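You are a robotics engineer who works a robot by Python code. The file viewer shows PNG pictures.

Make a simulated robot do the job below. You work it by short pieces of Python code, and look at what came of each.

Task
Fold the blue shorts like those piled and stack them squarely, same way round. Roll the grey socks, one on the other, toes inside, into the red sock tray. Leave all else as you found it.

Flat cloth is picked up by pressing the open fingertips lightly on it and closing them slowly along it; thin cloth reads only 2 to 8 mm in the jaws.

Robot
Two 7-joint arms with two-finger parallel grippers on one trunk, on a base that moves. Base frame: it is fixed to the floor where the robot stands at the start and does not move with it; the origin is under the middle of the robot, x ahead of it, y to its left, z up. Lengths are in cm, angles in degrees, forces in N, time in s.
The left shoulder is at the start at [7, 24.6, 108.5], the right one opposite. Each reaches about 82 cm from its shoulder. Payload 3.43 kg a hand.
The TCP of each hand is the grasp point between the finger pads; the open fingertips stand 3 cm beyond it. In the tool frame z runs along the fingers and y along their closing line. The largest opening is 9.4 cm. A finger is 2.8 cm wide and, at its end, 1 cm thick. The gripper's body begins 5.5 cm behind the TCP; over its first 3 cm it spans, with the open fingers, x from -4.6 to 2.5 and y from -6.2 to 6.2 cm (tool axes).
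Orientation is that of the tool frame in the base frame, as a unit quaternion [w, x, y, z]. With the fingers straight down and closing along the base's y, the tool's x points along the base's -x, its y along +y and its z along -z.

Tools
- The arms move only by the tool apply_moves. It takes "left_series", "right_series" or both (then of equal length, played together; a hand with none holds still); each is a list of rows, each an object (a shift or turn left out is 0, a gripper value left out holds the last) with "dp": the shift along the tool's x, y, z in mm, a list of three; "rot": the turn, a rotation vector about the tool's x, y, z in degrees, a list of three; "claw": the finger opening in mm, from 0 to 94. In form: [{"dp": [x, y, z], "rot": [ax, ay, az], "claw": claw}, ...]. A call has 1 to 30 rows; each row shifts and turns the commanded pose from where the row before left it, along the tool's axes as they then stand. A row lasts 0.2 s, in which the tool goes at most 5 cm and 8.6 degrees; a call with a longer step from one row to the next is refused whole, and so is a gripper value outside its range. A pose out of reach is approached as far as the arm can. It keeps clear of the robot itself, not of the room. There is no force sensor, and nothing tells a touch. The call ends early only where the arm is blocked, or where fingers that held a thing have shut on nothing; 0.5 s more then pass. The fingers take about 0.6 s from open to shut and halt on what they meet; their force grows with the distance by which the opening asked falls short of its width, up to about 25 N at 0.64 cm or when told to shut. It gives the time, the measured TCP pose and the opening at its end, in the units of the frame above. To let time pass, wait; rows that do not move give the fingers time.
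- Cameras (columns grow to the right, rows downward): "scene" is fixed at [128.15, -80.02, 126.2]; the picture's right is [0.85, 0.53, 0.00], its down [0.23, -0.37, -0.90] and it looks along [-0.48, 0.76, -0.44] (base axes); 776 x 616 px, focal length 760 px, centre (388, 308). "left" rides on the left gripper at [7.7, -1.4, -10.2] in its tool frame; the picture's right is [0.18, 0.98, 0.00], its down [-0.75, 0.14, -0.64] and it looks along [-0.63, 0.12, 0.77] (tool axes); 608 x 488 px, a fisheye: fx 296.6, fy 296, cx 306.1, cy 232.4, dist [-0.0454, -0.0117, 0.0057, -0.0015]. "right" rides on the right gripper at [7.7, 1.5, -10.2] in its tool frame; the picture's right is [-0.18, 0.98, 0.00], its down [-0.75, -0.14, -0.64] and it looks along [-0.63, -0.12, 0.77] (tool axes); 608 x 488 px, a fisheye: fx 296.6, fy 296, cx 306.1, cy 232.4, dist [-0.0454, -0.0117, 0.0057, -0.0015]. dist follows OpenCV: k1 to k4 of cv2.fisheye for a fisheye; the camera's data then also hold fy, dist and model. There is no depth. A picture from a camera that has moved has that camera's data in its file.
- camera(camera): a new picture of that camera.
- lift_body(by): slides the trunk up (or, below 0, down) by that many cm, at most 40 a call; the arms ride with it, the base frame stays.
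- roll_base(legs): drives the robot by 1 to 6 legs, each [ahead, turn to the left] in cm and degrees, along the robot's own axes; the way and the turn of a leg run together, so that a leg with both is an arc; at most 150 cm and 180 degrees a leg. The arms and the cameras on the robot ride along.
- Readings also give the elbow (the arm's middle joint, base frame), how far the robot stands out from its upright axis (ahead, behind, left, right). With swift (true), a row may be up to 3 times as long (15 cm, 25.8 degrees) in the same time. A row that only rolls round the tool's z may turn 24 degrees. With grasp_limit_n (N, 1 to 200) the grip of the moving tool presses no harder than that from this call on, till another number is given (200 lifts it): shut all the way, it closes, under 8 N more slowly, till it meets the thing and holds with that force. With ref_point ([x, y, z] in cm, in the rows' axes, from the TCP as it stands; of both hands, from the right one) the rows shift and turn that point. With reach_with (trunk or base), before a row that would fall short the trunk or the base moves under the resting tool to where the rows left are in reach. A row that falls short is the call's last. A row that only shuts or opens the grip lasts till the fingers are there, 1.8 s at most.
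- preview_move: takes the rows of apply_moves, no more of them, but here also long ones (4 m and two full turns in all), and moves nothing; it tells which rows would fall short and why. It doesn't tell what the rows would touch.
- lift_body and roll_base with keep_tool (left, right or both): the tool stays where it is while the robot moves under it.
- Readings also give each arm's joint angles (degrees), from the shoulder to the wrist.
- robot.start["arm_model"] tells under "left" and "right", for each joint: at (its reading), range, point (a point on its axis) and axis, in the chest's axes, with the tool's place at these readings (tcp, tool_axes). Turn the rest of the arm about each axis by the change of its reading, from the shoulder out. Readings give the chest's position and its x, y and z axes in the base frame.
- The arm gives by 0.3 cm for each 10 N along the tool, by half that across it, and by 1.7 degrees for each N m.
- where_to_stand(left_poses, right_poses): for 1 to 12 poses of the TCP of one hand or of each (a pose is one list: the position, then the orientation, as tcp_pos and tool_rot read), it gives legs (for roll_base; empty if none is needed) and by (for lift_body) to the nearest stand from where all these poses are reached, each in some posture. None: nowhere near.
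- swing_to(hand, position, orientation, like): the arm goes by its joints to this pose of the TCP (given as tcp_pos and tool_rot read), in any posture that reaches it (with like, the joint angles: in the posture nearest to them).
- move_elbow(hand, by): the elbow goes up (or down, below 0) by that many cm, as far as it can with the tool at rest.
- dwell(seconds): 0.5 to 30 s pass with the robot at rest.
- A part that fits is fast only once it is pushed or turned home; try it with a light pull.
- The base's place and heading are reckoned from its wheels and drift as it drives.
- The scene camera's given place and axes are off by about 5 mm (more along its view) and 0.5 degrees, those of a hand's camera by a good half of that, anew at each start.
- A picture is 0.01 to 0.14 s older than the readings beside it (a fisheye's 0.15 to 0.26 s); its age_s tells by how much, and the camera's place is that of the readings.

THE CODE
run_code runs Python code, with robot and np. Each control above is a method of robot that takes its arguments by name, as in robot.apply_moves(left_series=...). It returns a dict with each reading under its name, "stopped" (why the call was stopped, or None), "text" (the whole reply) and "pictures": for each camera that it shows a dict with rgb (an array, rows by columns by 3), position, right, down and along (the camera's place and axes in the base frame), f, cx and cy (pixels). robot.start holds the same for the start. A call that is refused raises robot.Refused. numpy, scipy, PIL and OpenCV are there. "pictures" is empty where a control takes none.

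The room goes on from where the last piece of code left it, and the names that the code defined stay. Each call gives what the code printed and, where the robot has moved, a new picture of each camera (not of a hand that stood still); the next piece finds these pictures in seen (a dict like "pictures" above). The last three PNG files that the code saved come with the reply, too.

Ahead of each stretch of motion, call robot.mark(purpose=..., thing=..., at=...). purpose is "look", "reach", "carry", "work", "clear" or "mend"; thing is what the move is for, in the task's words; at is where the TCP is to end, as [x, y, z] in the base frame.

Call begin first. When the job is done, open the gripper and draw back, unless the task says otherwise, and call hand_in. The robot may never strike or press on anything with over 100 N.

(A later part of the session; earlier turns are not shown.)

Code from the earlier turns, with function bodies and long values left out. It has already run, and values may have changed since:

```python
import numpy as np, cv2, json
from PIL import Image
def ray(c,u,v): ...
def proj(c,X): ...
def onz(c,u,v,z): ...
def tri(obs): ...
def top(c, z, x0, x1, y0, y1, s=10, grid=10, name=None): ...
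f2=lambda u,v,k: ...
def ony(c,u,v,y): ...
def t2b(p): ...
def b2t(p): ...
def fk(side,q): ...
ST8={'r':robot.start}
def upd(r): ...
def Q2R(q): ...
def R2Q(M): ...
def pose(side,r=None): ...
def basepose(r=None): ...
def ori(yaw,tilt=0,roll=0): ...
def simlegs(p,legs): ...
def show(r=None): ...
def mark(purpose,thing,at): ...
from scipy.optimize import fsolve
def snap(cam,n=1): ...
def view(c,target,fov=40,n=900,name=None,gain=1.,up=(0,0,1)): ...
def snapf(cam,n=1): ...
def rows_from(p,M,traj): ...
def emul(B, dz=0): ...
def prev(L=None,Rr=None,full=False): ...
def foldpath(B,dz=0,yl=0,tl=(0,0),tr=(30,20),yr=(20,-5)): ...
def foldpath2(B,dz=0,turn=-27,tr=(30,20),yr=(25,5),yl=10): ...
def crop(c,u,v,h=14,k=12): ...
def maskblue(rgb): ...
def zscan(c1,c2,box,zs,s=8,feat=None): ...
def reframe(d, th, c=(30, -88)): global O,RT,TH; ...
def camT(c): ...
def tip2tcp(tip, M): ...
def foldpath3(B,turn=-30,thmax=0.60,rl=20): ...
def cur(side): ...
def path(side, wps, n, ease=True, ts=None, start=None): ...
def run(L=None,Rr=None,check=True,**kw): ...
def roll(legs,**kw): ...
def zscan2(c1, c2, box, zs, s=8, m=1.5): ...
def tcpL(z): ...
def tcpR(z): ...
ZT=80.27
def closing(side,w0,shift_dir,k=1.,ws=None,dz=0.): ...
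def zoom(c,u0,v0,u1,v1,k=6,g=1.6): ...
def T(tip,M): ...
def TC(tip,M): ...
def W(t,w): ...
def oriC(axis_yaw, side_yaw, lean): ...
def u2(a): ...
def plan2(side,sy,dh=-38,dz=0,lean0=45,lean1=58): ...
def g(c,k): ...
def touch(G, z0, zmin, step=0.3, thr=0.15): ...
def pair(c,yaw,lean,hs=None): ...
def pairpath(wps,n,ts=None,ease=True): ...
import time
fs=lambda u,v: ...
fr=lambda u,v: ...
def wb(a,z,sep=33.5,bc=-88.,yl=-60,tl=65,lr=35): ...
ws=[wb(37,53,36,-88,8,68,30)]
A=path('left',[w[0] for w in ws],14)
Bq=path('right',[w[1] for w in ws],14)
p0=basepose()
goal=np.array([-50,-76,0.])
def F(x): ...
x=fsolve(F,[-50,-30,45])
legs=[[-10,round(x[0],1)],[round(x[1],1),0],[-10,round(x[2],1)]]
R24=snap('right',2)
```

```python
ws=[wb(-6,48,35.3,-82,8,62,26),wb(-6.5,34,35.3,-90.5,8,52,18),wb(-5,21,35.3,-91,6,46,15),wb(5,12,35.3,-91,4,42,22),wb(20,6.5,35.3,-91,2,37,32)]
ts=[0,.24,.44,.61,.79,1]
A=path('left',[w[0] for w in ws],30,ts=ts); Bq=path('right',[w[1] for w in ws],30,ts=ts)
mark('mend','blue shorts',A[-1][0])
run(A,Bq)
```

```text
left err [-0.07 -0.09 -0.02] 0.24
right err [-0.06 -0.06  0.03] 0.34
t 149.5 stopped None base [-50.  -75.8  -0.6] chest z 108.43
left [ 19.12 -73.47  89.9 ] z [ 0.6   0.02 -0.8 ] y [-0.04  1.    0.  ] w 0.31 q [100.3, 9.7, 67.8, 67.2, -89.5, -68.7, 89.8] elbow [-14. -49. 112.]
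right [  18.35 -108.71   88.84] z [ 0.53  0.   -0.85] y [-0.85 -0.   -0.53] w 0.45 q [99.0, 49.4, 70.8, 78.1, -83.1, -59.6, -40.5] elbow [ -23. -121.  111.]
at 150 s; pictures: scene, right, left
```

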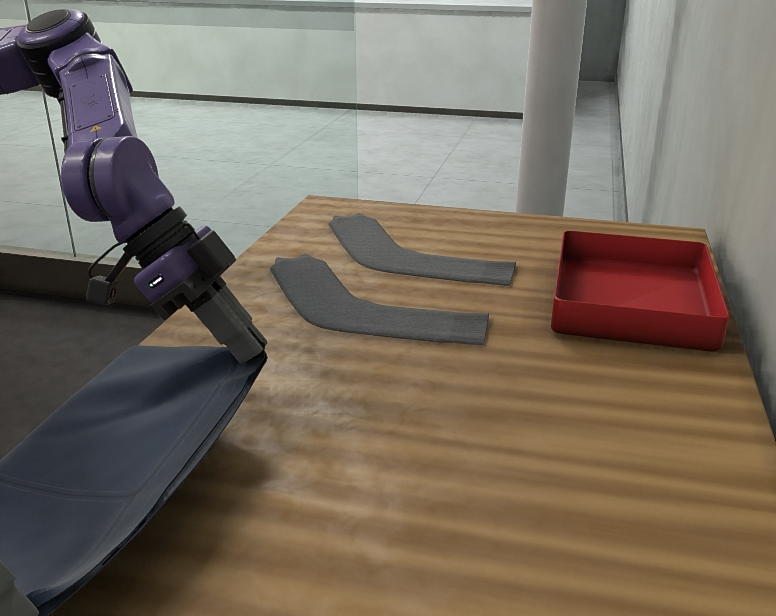

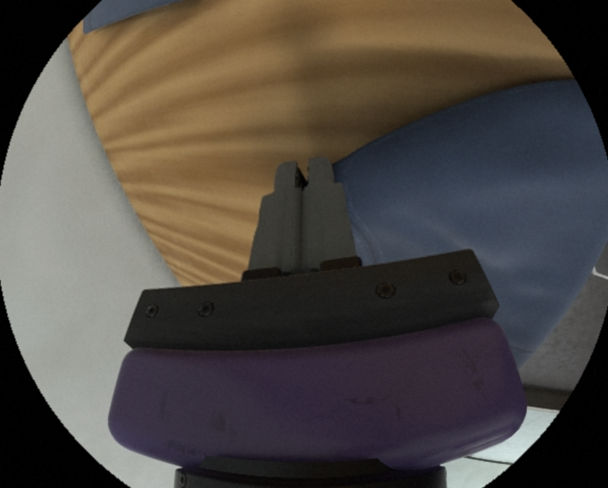

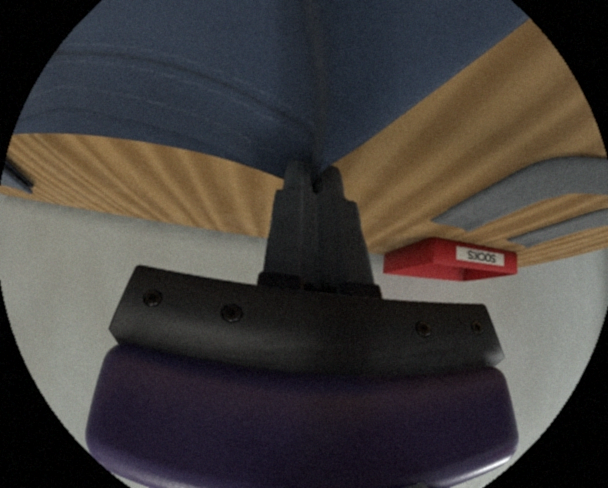

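```python
mark('mend','blue shorts',[56,-73.5,90])
roll([[37,0.6]])
S25=snap('scene',2); top(g(S25,1.4),80.5,0,70,-125,-40,12,grid=5,name='ts.png');
```

```text
t 152.3 stopped None base [-13.1 -75.6  -0.7] chest z 108.43
left [ 55.68 -73.13  89.8 ] z [ 0.6   0.03 -0.8 ] y [-0.05  1.    0.  ] w 0.31 q [100.3, 9.7, 67.7, 67.2, -89.5, -68.7, 89.9] elbow [ 23. -49. 112.]
right [  55.15 -108.38   88.7 ] z [ 0.53  0.01 -0.85] y [-0.85 -0.01 -0.53] w 0.45 q [99.0, 49.4, 70.8, 78.1, -83.2, -59.5, -40.4] elbow [  14. -121.  111.]
at 152 s; pictures: scene, right, left, ts.png
```

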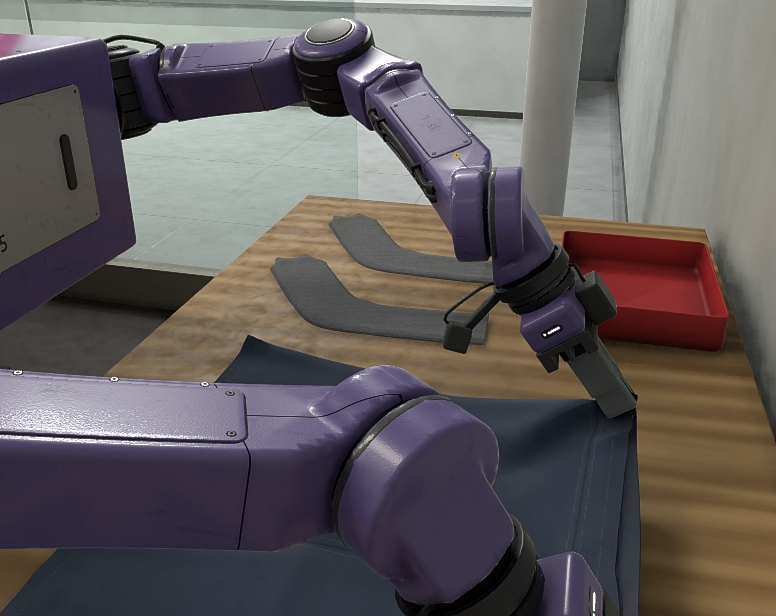

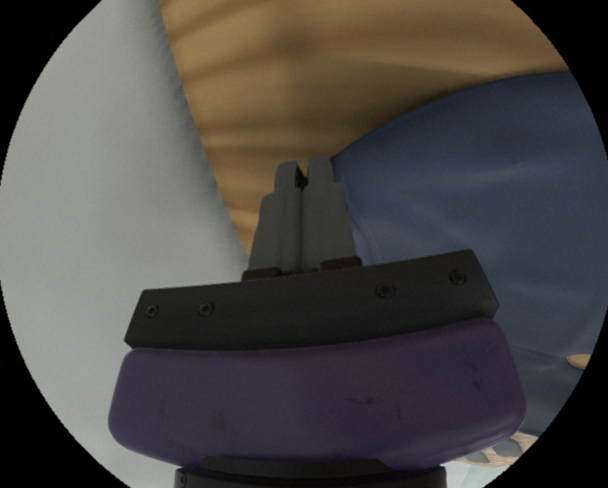

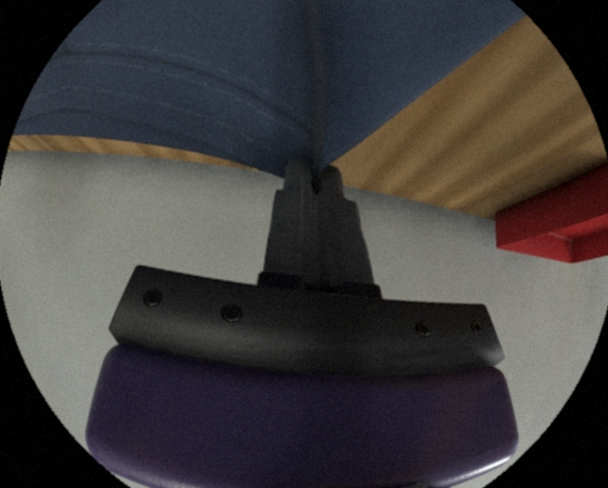

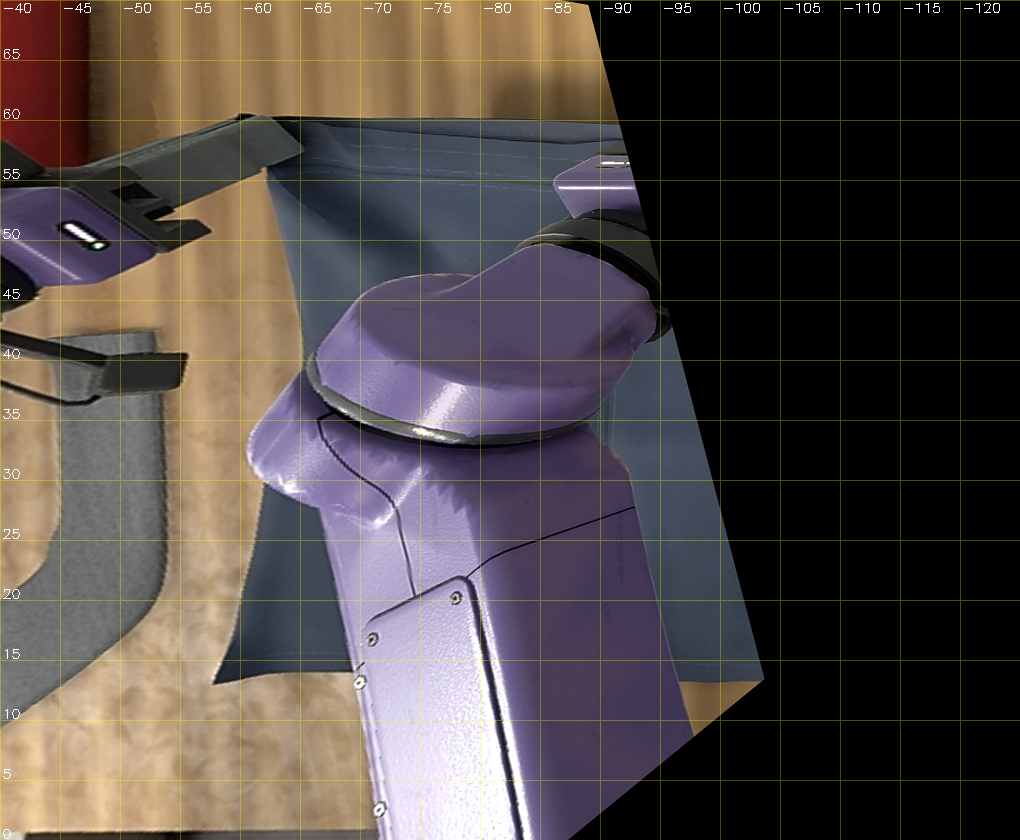

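```python
ST8['right_claw']=0.
Bq=path('right',[TC([57.2,-108.2,ZT+1.6],oriC(0,90,28))],6)
A=path('left',[T([57.0,-73.0,ZT+4.5],ori(2,36))],6)
mark('mend','blue shorts',Bq[-1][0])
run(A,Bq)
ST8['right_claw']=4.5
Bq=path('right',[W(TC([58.2,-108.2,ZT+2.0],oriC(0,90,26)),24),W(TC([61.5,-108.2,ZT+2.0],oriC(0,90,28)),24),W(TC([62.5,-108,ZT+5.5],oriC(0,90,32)),24),W(TC([50,-106,ZT+14],ori(60,10)),40),W(TC([33,-92,ZT+16],ori(30,0)),48)],22,ts=[0,.13,.3,.43,.72,1])
MR=ori(3)
for tl,rl in ((0,0),(-10,0)):
    M=ori(3,tl,rl)
    print(prev([(*cur('left'),None)]*4,[Bq[-1],TC([20,-70,ZT+9],ori(10,0,12)),TC([17.5,-62.5,ZT+4],M),TC([17.5,-62,ZT],M)]))
run(None,Bq)
R26=snapf('right',4); S26=snap('scene',2)
top(g(R26,1.8),80.7,5,70,-130,-50,13,grid=5,name='tr.png');top(g(S26,1.4),80.5,0,70,-125,-40,12,grid=5,name='ts.png');
```

```text
left err [-0.11  0.    0.06] 0.26
right err [-0.08 -0.    0.05] 0.3
t 154.1 stopped None base [-13.1 -75.6  -0.6] chest z 108.43
left [ 56.14 -73.02  87.99] z [ 0.59  0.02 -0.81] y [-0.03  1.   -0.  ] w 0.31 q [98.2, 8.6, 67.2, 64.1, -89.2, -66.4, 87.0] elbow [ 23. -50. 111.]
right [  55.71 -108.2    84.57] z [ 0.47  0.   -0.88] y [-0.88  0.   -0.47] w 0.45 q [95.2, 44.6, 69.3, 70.9, -79.4, -58.3, -43.7] elbow [  16. -119.  109.]
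every row is in reach
every row is in reach
right err [-0.09  0.05  0.12] 0.29
t 159.3 stopped None base [-13.1 -75.6  -0.7] chest z 108.44
left [ 56.13 -72.98  88.01] z [ 0.59  0.02 -0.81] y [-0.04  1.   -0.  ] w 0.31 q [98.2, 8.6, 67.2, 64.1, -89.2, -66.4, 87.0] elbow [ 23. -50. 111.]
right [ 32.91 -91.95  99.39] z [ 0.  0. -1.] y [-0.5   0.87  0.  ] w 4.88 q [128.5, 43.1, 62.0, 108.4, -33.8, -98.4, 56.4] elbow [  12. -118.  122.]
at 159 s; pictures: scene, right, left, tr.png, ts.png
```

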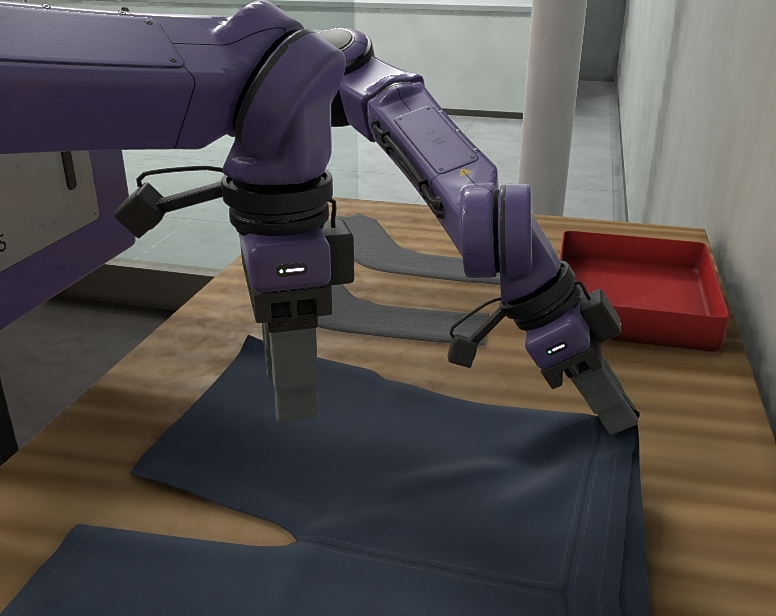

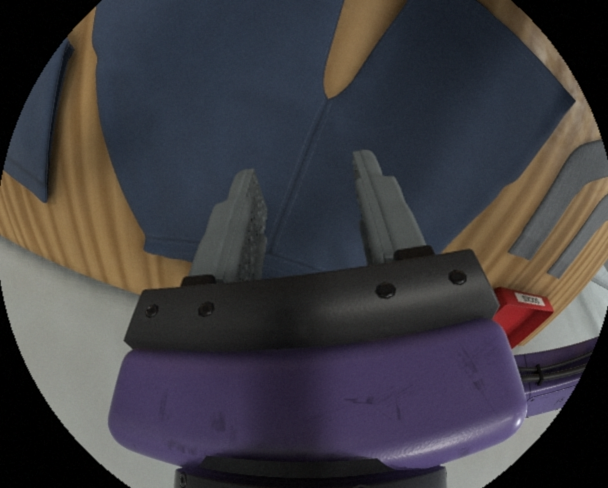

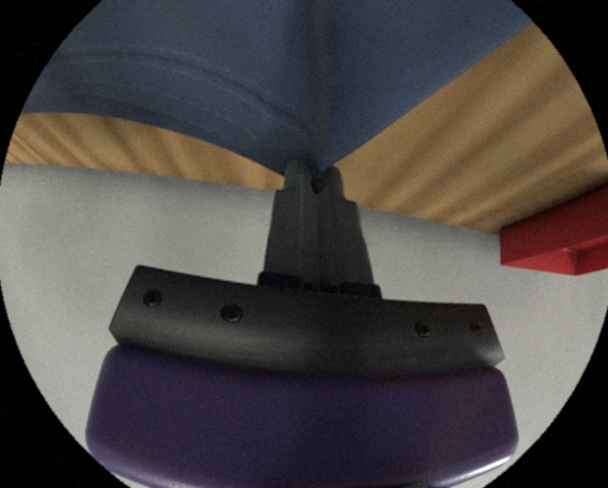

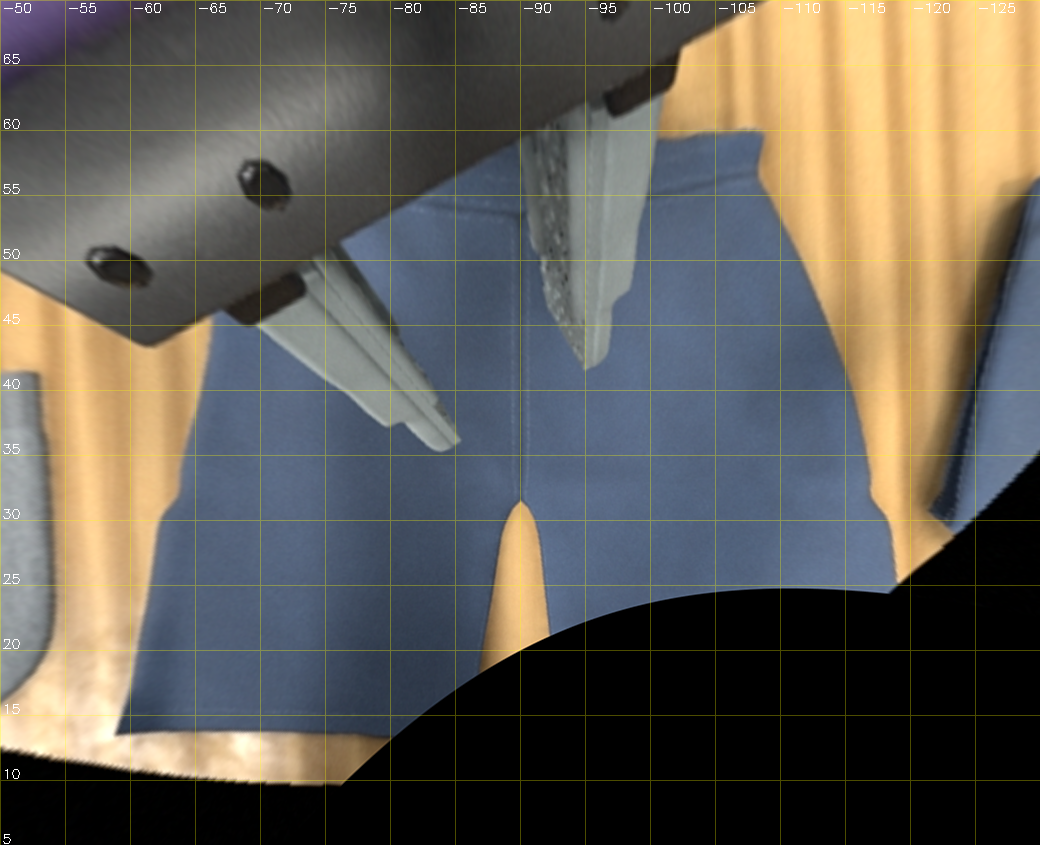

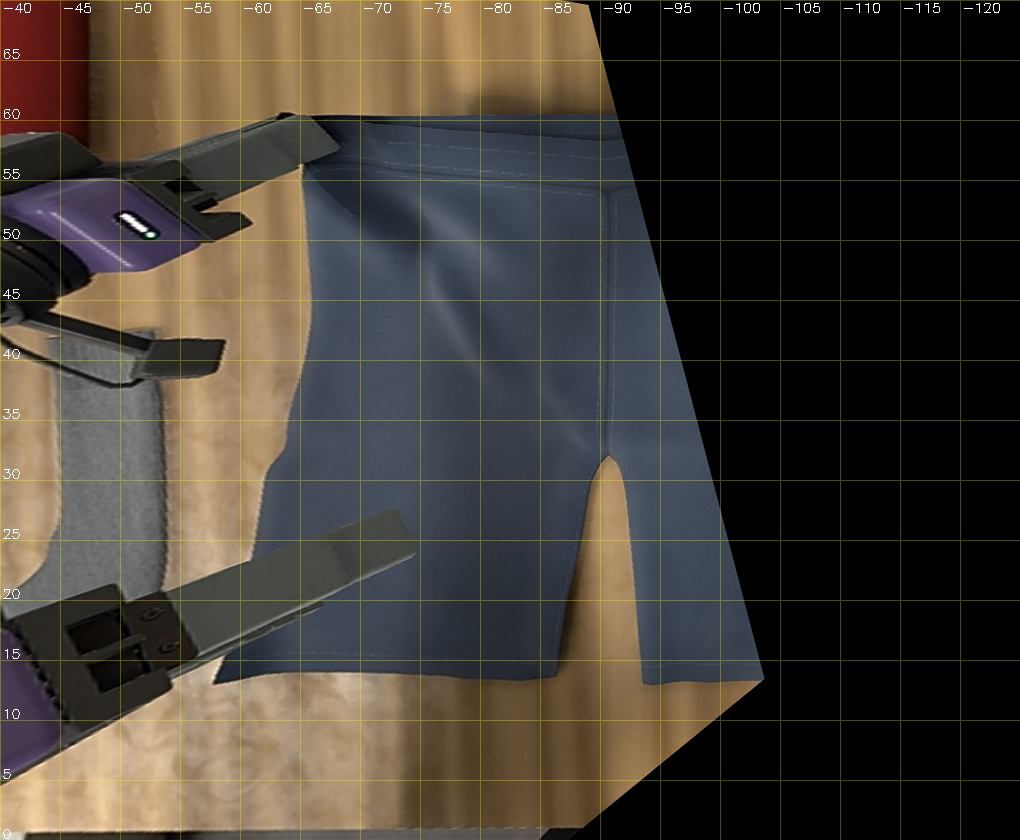

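```python
MR=ori(-5)
Bq=path('right',[W(TC([22,-72,ZT+10],ori(8,0,8)),46),W(TC([17.3,-62.2,ZT+4],MR),44)],12)
mark('reach','blue shorts',[17.3,-62,ZT+3])
run(None,Bq)
R27=snapf('right',4)
top(g(R27,1.8),80.7,5,35,-80,-45,25,grid=5,name='tr.png')
print(tri([(R26,574,101),(S26,249,335)]))
```

```text
right err [-0.12 -0.    0.09] 0.17
t 162.2 stopped None base [-13.1 -75.6  -0.7] chest z 108.45
left [ 56.13 -73.    88.  ] z [ 0.59  0.02 -0.81] y [-0.04  1.   -0.  ] w 0.31 q [98.2, 8.6, 67.2, 64.1, -89.2, -66.4, 87.0] elbow [ 23. -49. 112.]
right [ 17.18 -62.2   87.36] z [ 0. -0. -1.] y [ 0.08  1.   -0.  ] w 4.58 q [126.4, -13.7, 64.7, 99.8, -36.2, -65.4, 116.0] elbow [ 16. -91. 124.]
(array([ 14.24, -60.28,  81.79]), array([0.15, 0.15]))
at 162 s; pictures: scene, right, tr.png
```

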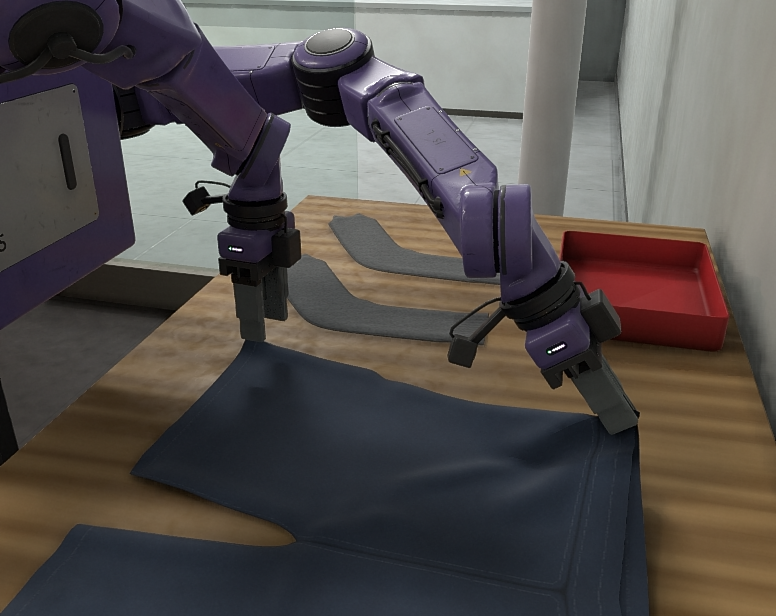

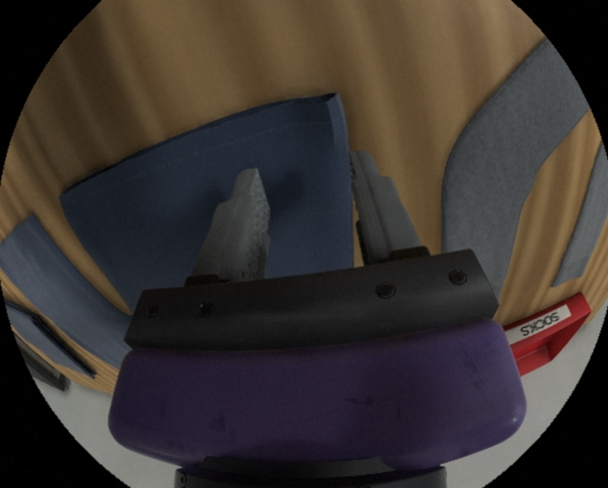

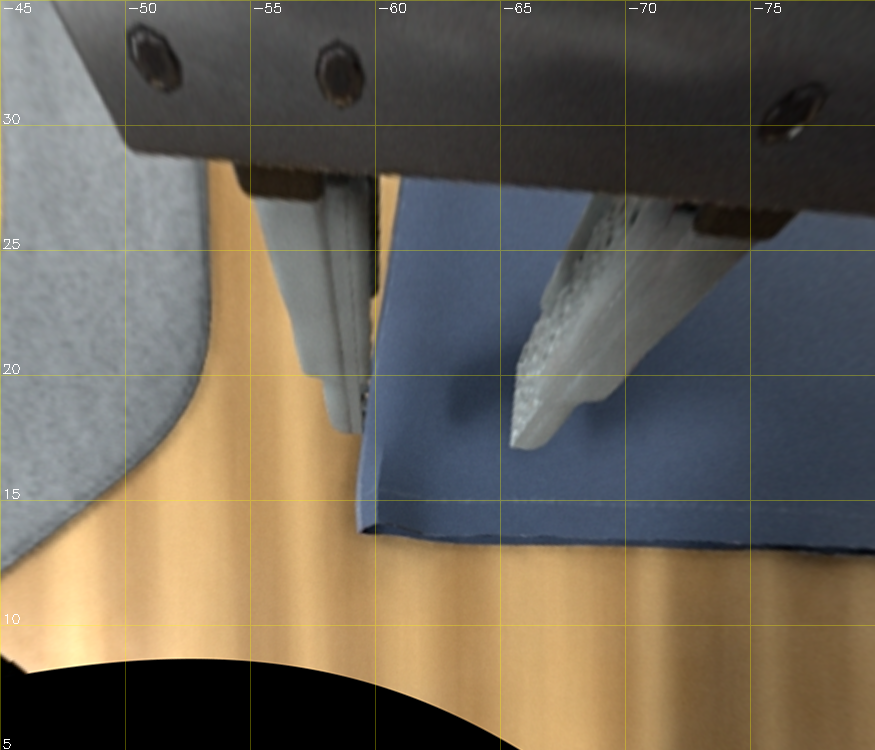

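```python
gR=[16.8,-61.0]
L1w=[T([57,-74.5,ZT+7],ori(0,36)),T([56.5,-77,ZT+9.5],ori(-3,36))]
R1w=[TC([17.2,-66,ZT+7],ori(-5,0,5)),TC([19,-81,ZT+19],ori(-5,0,18))]
L2w=[T([57,-83,ZT+13.5],ori(-6,35)),T([57.3,-90,ZT+15.5],ori(-9,35)),T([57.5,-99,ZT+9.5],ori(-12,35)),T([57.5,-106.2,ZT+1.8],ori(-14,35))]
R2w=[TC([17.8,-85,ZT+22.5],ori(-3,0,14)),TC([17.2,-90,ZT+24.8],ori(0,0,8)),TC([16.6,-104,ZT+14.5],ori(3,0,-4)),TC([16.3,-116.8,ZT+1.6],ori(4,0,-8))]
B=basepose()
for dh in(-30,-35):
    E=emul([B[0],B[1],B[2]+dh]); e=lambda w:(*E(w[0],w[1]),None)
    print(dh,prev([(*cur('left'),None)]+L1w+[e(w) for w in [L1w[-1]]+L2w],[TC([16.6,-63,ZT],MR)]+R1w+[e(w) for w in [R1w[-1]]+R2w]))
mark('reach','blue shorts',[*gR,ZT+3])
run(None,path('right',[W(T([*gR,ZT-.1],MR),46)],7))
```

```text
-30 every row is in reach
-35 every row is in reach
right err [-0.07 -0.03  0.15] 0.17
t 164.1 stopped None base [-13.1 -75.6  -0.7] chest z 108.43
left [ 56.13 -73.    87.99] z [ 0.59  0.02 -0.81] y [-0.04  1.   -0.  ] w 0.31 q [98.2, 8.6, 67.2, 64.1, -89.2, -66.4, 87.0] elbow [ 23. -50. 111.]
right [ 16.73 -61.03  83.32] z [ 0. -0. -1.] y [ 0.08  1.   -0.  ] w 4.59 q [120.7, -17.9, 62.3, 96.7, -41.8, -62.9, 118.2] elbow [ 17. -89. 121.]
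at 164 s; pictures: scene, right
```

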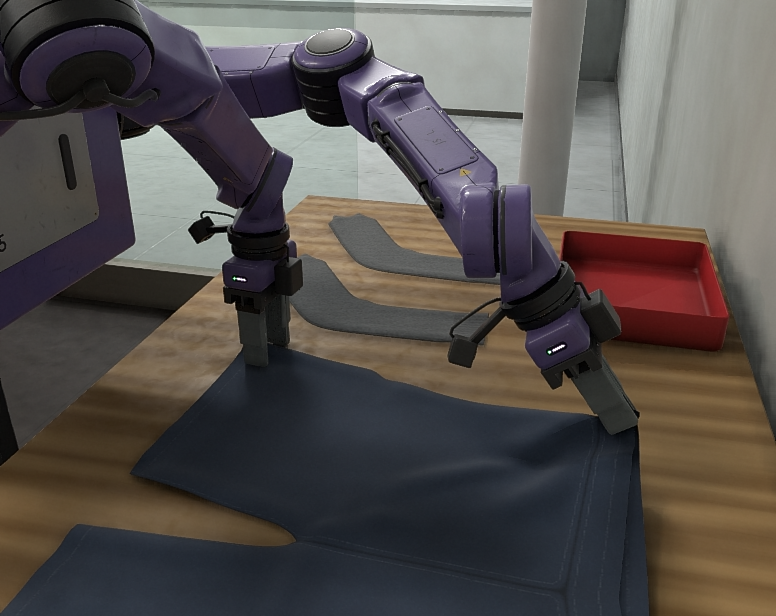

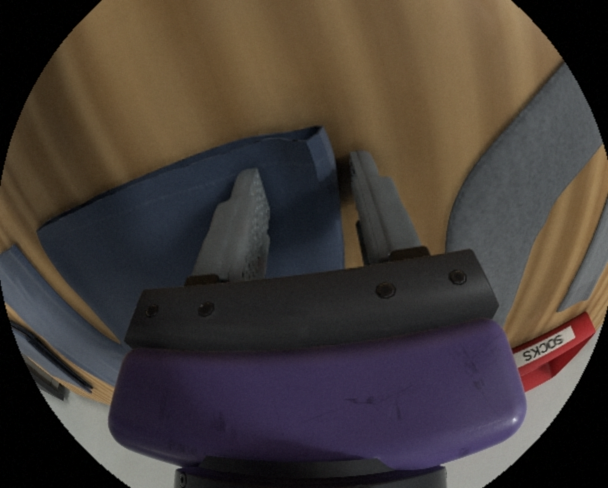

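```python
mark('work','blue shorts',R1w[-1][0])
r=run(None,closing('right',46,-MR[:,1],ws=[40,34,28,22,16,10,0,0]),check=False)
if r['right_width']>.25:
    run(path('left',L1w,13,ts=[0,.4,1]),path('right',R1w,13,ts=[0,.3,1]))
```

```text
right err [-0.1   0.05  0.14] 0.28
t 165.9 stopped None base [-13.1 -75.6  -0.6] chest z 108.42
left [ 56.13 -72.98  88.01] z [ 0.59  0.02 -0.81] y [-0.04  1.   -0.  ] w 0.31 q [98.2, 8.7, 67.2, 64.1, -89.2, -66.4, 87.0] elbow [ 23. -50. 111.]
right [ 16.52 -62.99  83.31] z [ 0.  0. -1.] y [0.08 1.   0.  ] w 1.07 q [122.4, -15.1, 61.5, 101.6, -43.3, -60.5, 118.3] elbow [ 17. -90. 122.]
left err [-0.09  0.05  0.12] 0.32
right err [-0.03  0.    0.07] 0.29
t 169.0 stopped None base [-13.1 -75.6  -0.6] chest z 108.49
left [ 55.66 -76.91  93.05] z [ 0.59 -0.03 -0.81] y [ 0.05  1.   -0.  ] w 0.31 q [101.6, 4.9, 70.6, 61.5, -83.4, -69.6, 81.3] elbow [ 22. -52. 113.]
right [ 18.89 -81.92 102.19] z [ 0.03  0.31 -0.95] y [0.08 0.95 0.31] w 1.04 q [138.8, 47.1, 68.1, 133.9, -32.8, -73.8, 102.0] elbow [   8. -120.  124.]
at 169 s; pictures: scene, right, left
```

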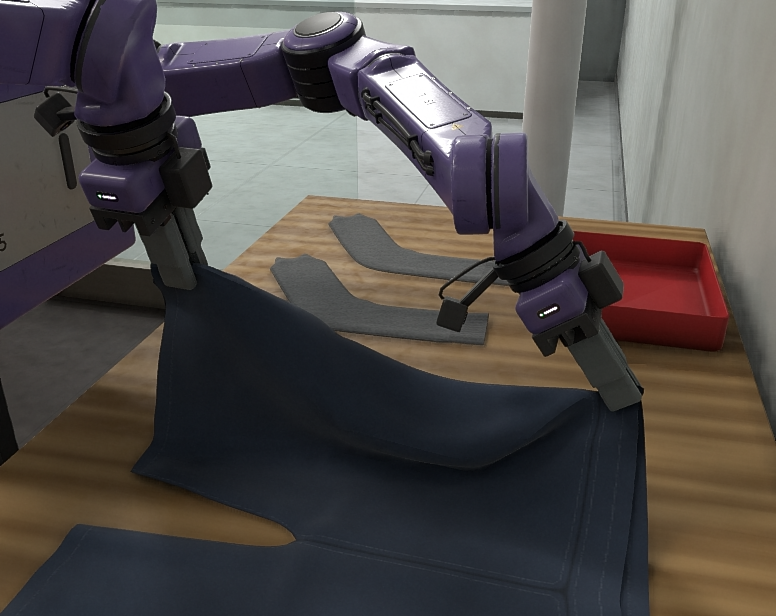

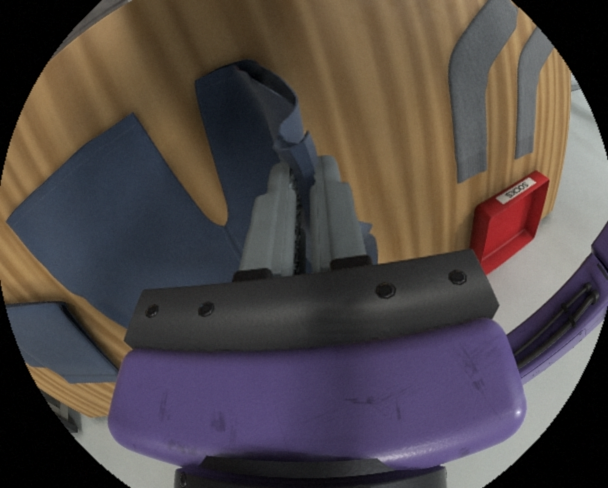

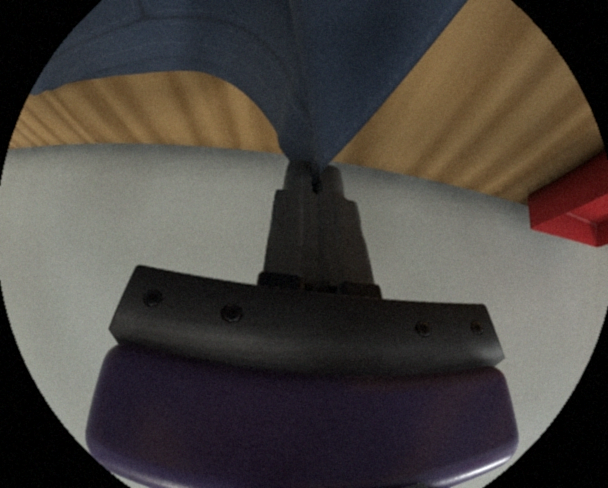

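```python
roll([[0,-33]],keep_tool='both')
mark('work','blue shorts',R2w[-1][0])
run(path('left',L2w[:2],9,ts=[0,.5,1]),path('right',R2w[:2],9,ts=[0,.5,1]))
R28=snapf('right',4); L28=snapf('left',3)
top(g(R28,1.8),80.6,5,70,-135,-70,14,grid=5,name='tr.png');top(g(L28,1.8),80.6,40,70,-135,-70,14,grid=5,name='tl.png');
```

```text
t 176.4 stopped None base [-13.4 -75.6 -32.8] chest z 108.44
left [ 55.67 -76.39  93.07] z [ 0.59 -0.03 -0.81] y [ 0.05  1.   -0.  ] w 0.31 q [117.8, 63.7, 57.2, 106.4, -92.9, -81.6, 101.9] elbow [ 31. -46. 114.]
right [ 18.91 -81.66 102.2 ] z [ 0.02  0.31 -0.95] y [0.08 0.95 0.31] w 1.04 q [124.6, 8.4, 81.9, 104.7, -26.9, -75.6, 80.9] elbow [  -1. -114.  125.]
left err [0.01 0.06 0.04] 0.43
right err [ 0.02 -0.01 -0.01] 0.13
t 179.0 stopped None base [-13.4 -75.6 -32.8] chest z 108.49
left [ 56.62 -89.83  98.98] z [ 0.57 -0.09 -0.82] y [ 0.15  0.99 -0.01] w 0.31 q [115.6, 39.6, 63.9, 85.4, -79.6, -82.0, 96.1] elbow [ 33. -57. 118.]
right [ 17.22 -90.43 108.03] z [ 0.    0.14 -0.99] y [-0.    0.99  0.14] w 1.04 q [132.1, 18.5, 81.5, 105.1, -15.8, -95.7, 77.4] elbow [  -7. -117.  127.]
at 179 s; pictures: scene, right, left, tr.png, tl.png
```

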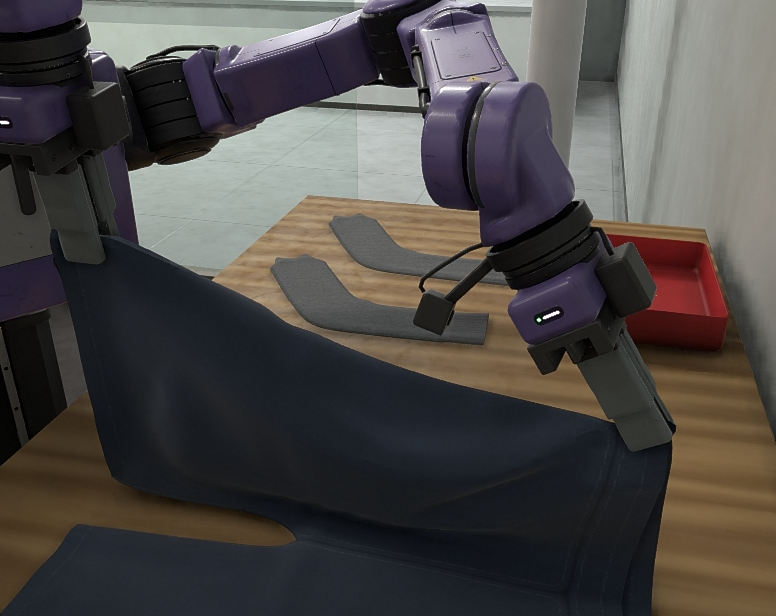

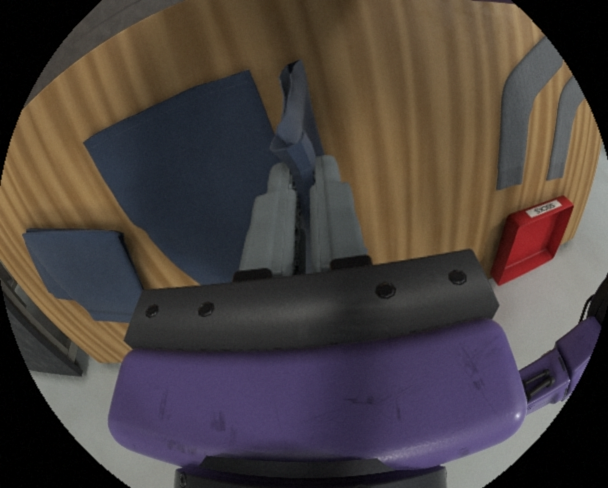

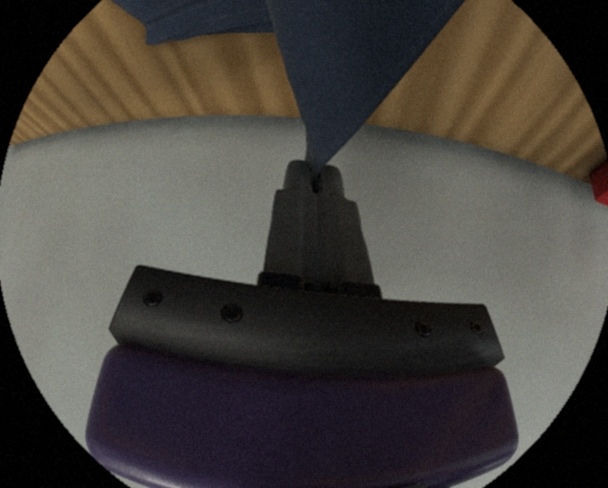

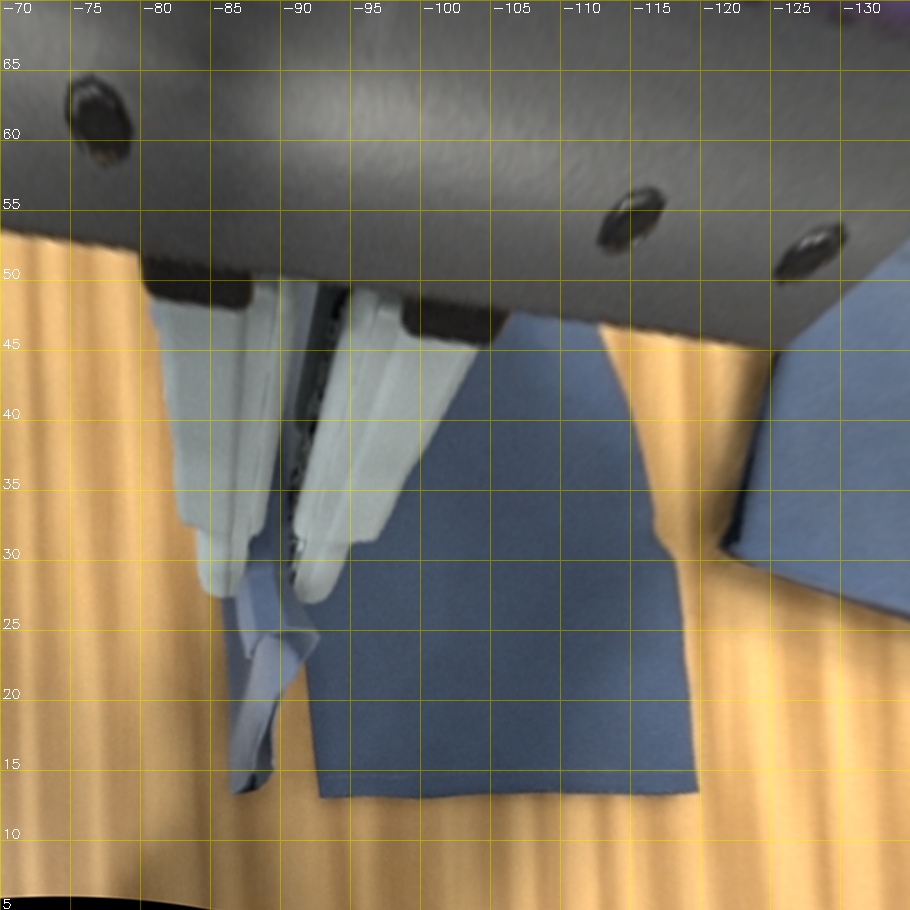

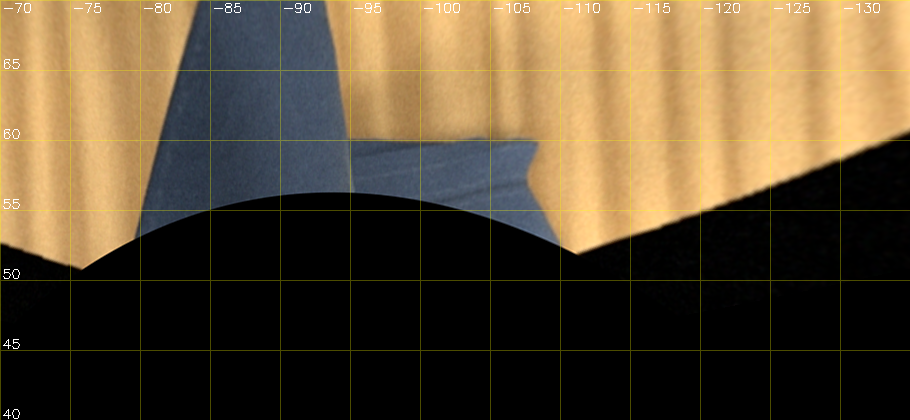

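```python
L3w=[T([57.4,-98.5,ZT+9.8],ori(-12,35)),T([57.3,-105.7,ZT+1.8],ori(-14,35))]
R3w=[TC([16.8,-103.5,ZT+14.3],ori(3,0,-2)),TC([16.4,-115.6,ZT+1.6],ori(4,0,-4))]
run(path('left',L3w,14,ts=[0,.5,1]),path('right',R3w,14,ts=[0,.5,1]))
R29=snapf('right',4); L29=snapf('left',3); S29=snap('scene',1)
top(g(R29,1.8),80.7,5,45,-135,-80,18,grid=5,name='tr.png');top(g(L29,1.8),80.7,40,70,-125,-80,20,grid=5,name='tl.png');
```

```text
left err [-0.02  0.02  0.09] 0.28
right err [ 0.02 -0.02  0.01] 0.26
t 182.5 stopped None base [-13.4 -75.6 -32.8] chest z 108.41
left [  56.6  -105.52   85.33] z [ 0.56 -0.14 -0.82] y [ 0.25  0.97 -0.  ] w 0.33 q [92.6, 6.6, 64.9, 43.8, -84.6, -66.6, 84.9] elbow [ 31. -74. 108.]
right [  16.4  -115.41   84.87] z [ 0.01 -0.07 -1.  ] y [-0.07  1.   -0.07] w 1.04 q [108.4, 44.9, 61.8, 112.0, -61.7, -86.9, 52.6] elbow [ -13. -127.  114.]
at 183 s; pictures: scene, right, left, tr.png, tl.png
```

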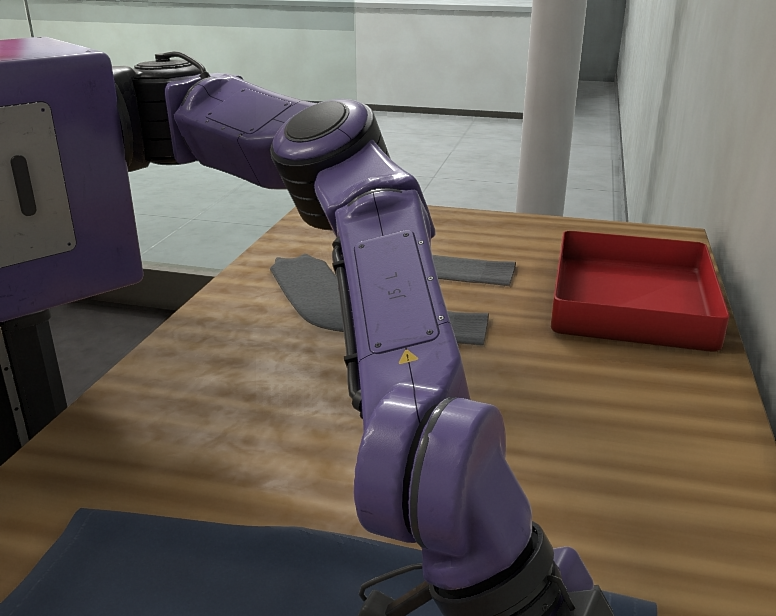

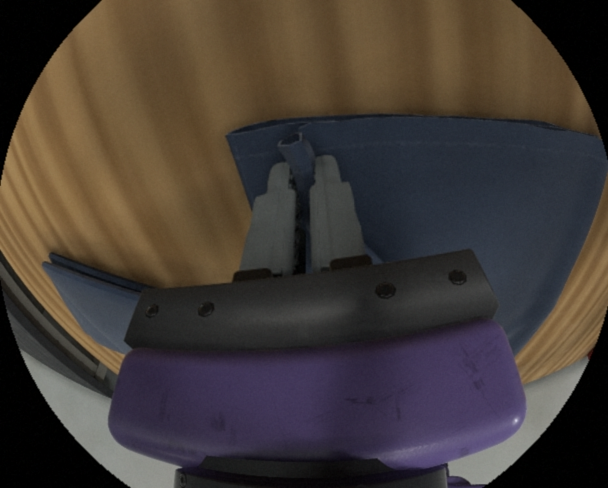

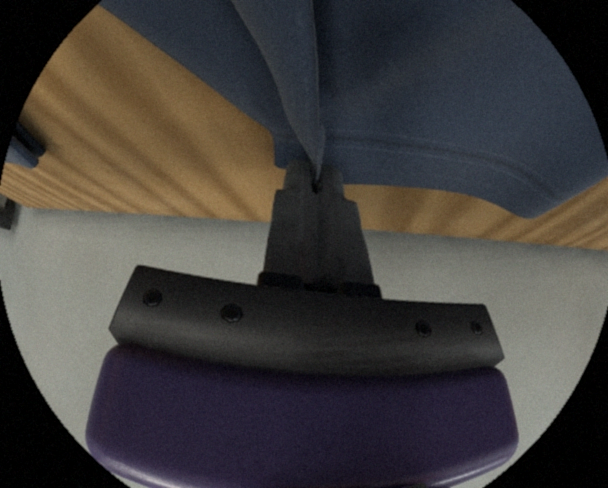

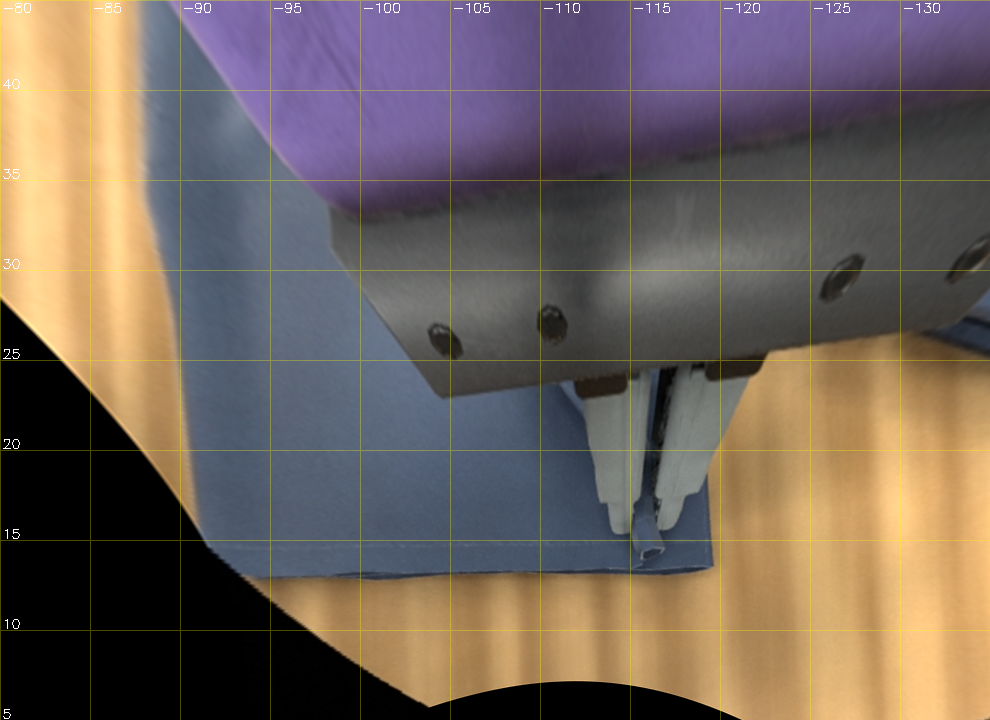

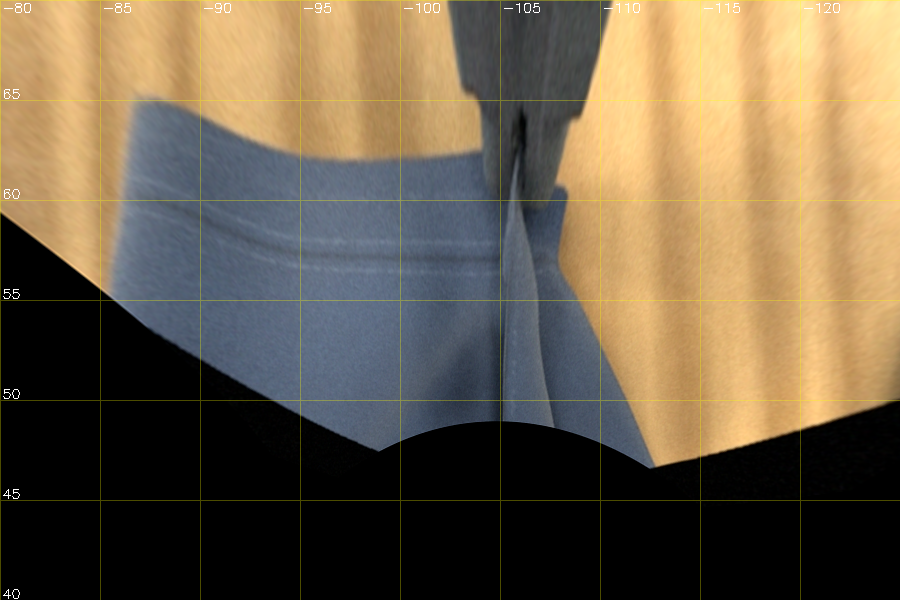

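```python
ST8['left_claw']=3.; ST8['right_claw']=10.
Rr_=path('right',[W(TC([16.3,-116.6,ZT+1.4],ori(4,0,0)),28),W(TC([16.3,-120,ZT+1.2],ori(4,0,0)),28),W(TC([16.3,-122.5,ZT+2.0],ori(4,0,0)),28),W(TC([19,-122,ZT+11],ori(20,0,0)),34)],15,ts=[0,.22,.5,.7,1])
Lr=path('left',[W(T([56.6,-106.8,ZT+1.2],ori(-20,35)),26),W(T([55.8,-110,ZT+1.05],ori(-27,36)),26),W(T([55.0,-112.3,ZT+1.8],ori(-32,37)),26),W(T([49,-106,ZT+11],ori(-40,22)),34)],15,ts=[0,.22,.5,.7,1])
mark('clear','blue shorts',Lr[-1][0])
if run(Lr,Rr_):
    R30=snapf('right',4); L30=snapf('left',4)
    top(g(R30,1.8),80.7,5,55,-135,-80,18,grid=5,name='tr.png');top(g(L30,1.8),80.7,30,70,-135,-80,18,grid=5,name='tl.png');
```

```text
left err [0.01 0.01 0.03] 0.03
right err [0.05 0.   0.08] 0.34
t 186.4 stopped None base [-13.4 -75.6 -32.8] chest z 108.45
left [  49.03 -106.01   94.55] z [ 0.29 -0.24 -0.93] y [ 0.64  0.77 -0.  ] w 3.31 q [100.9, 15.7, 77.2, 59.7, -65.9, -82.1, 61.8] elbow [ 32. -70. 113.]
right [  19.05 -122.     94.35] z [ 0.  0. -1.] y [-0.34  0.94  0.  ] w 3.45 q [113.3, 46.6, 68.4, 97.3, -43.6, -100.9, 25.4] elbow [ -14. -127.  116.]
at 186 s; pictures: scene, right, left, tr.png, tl.png
```

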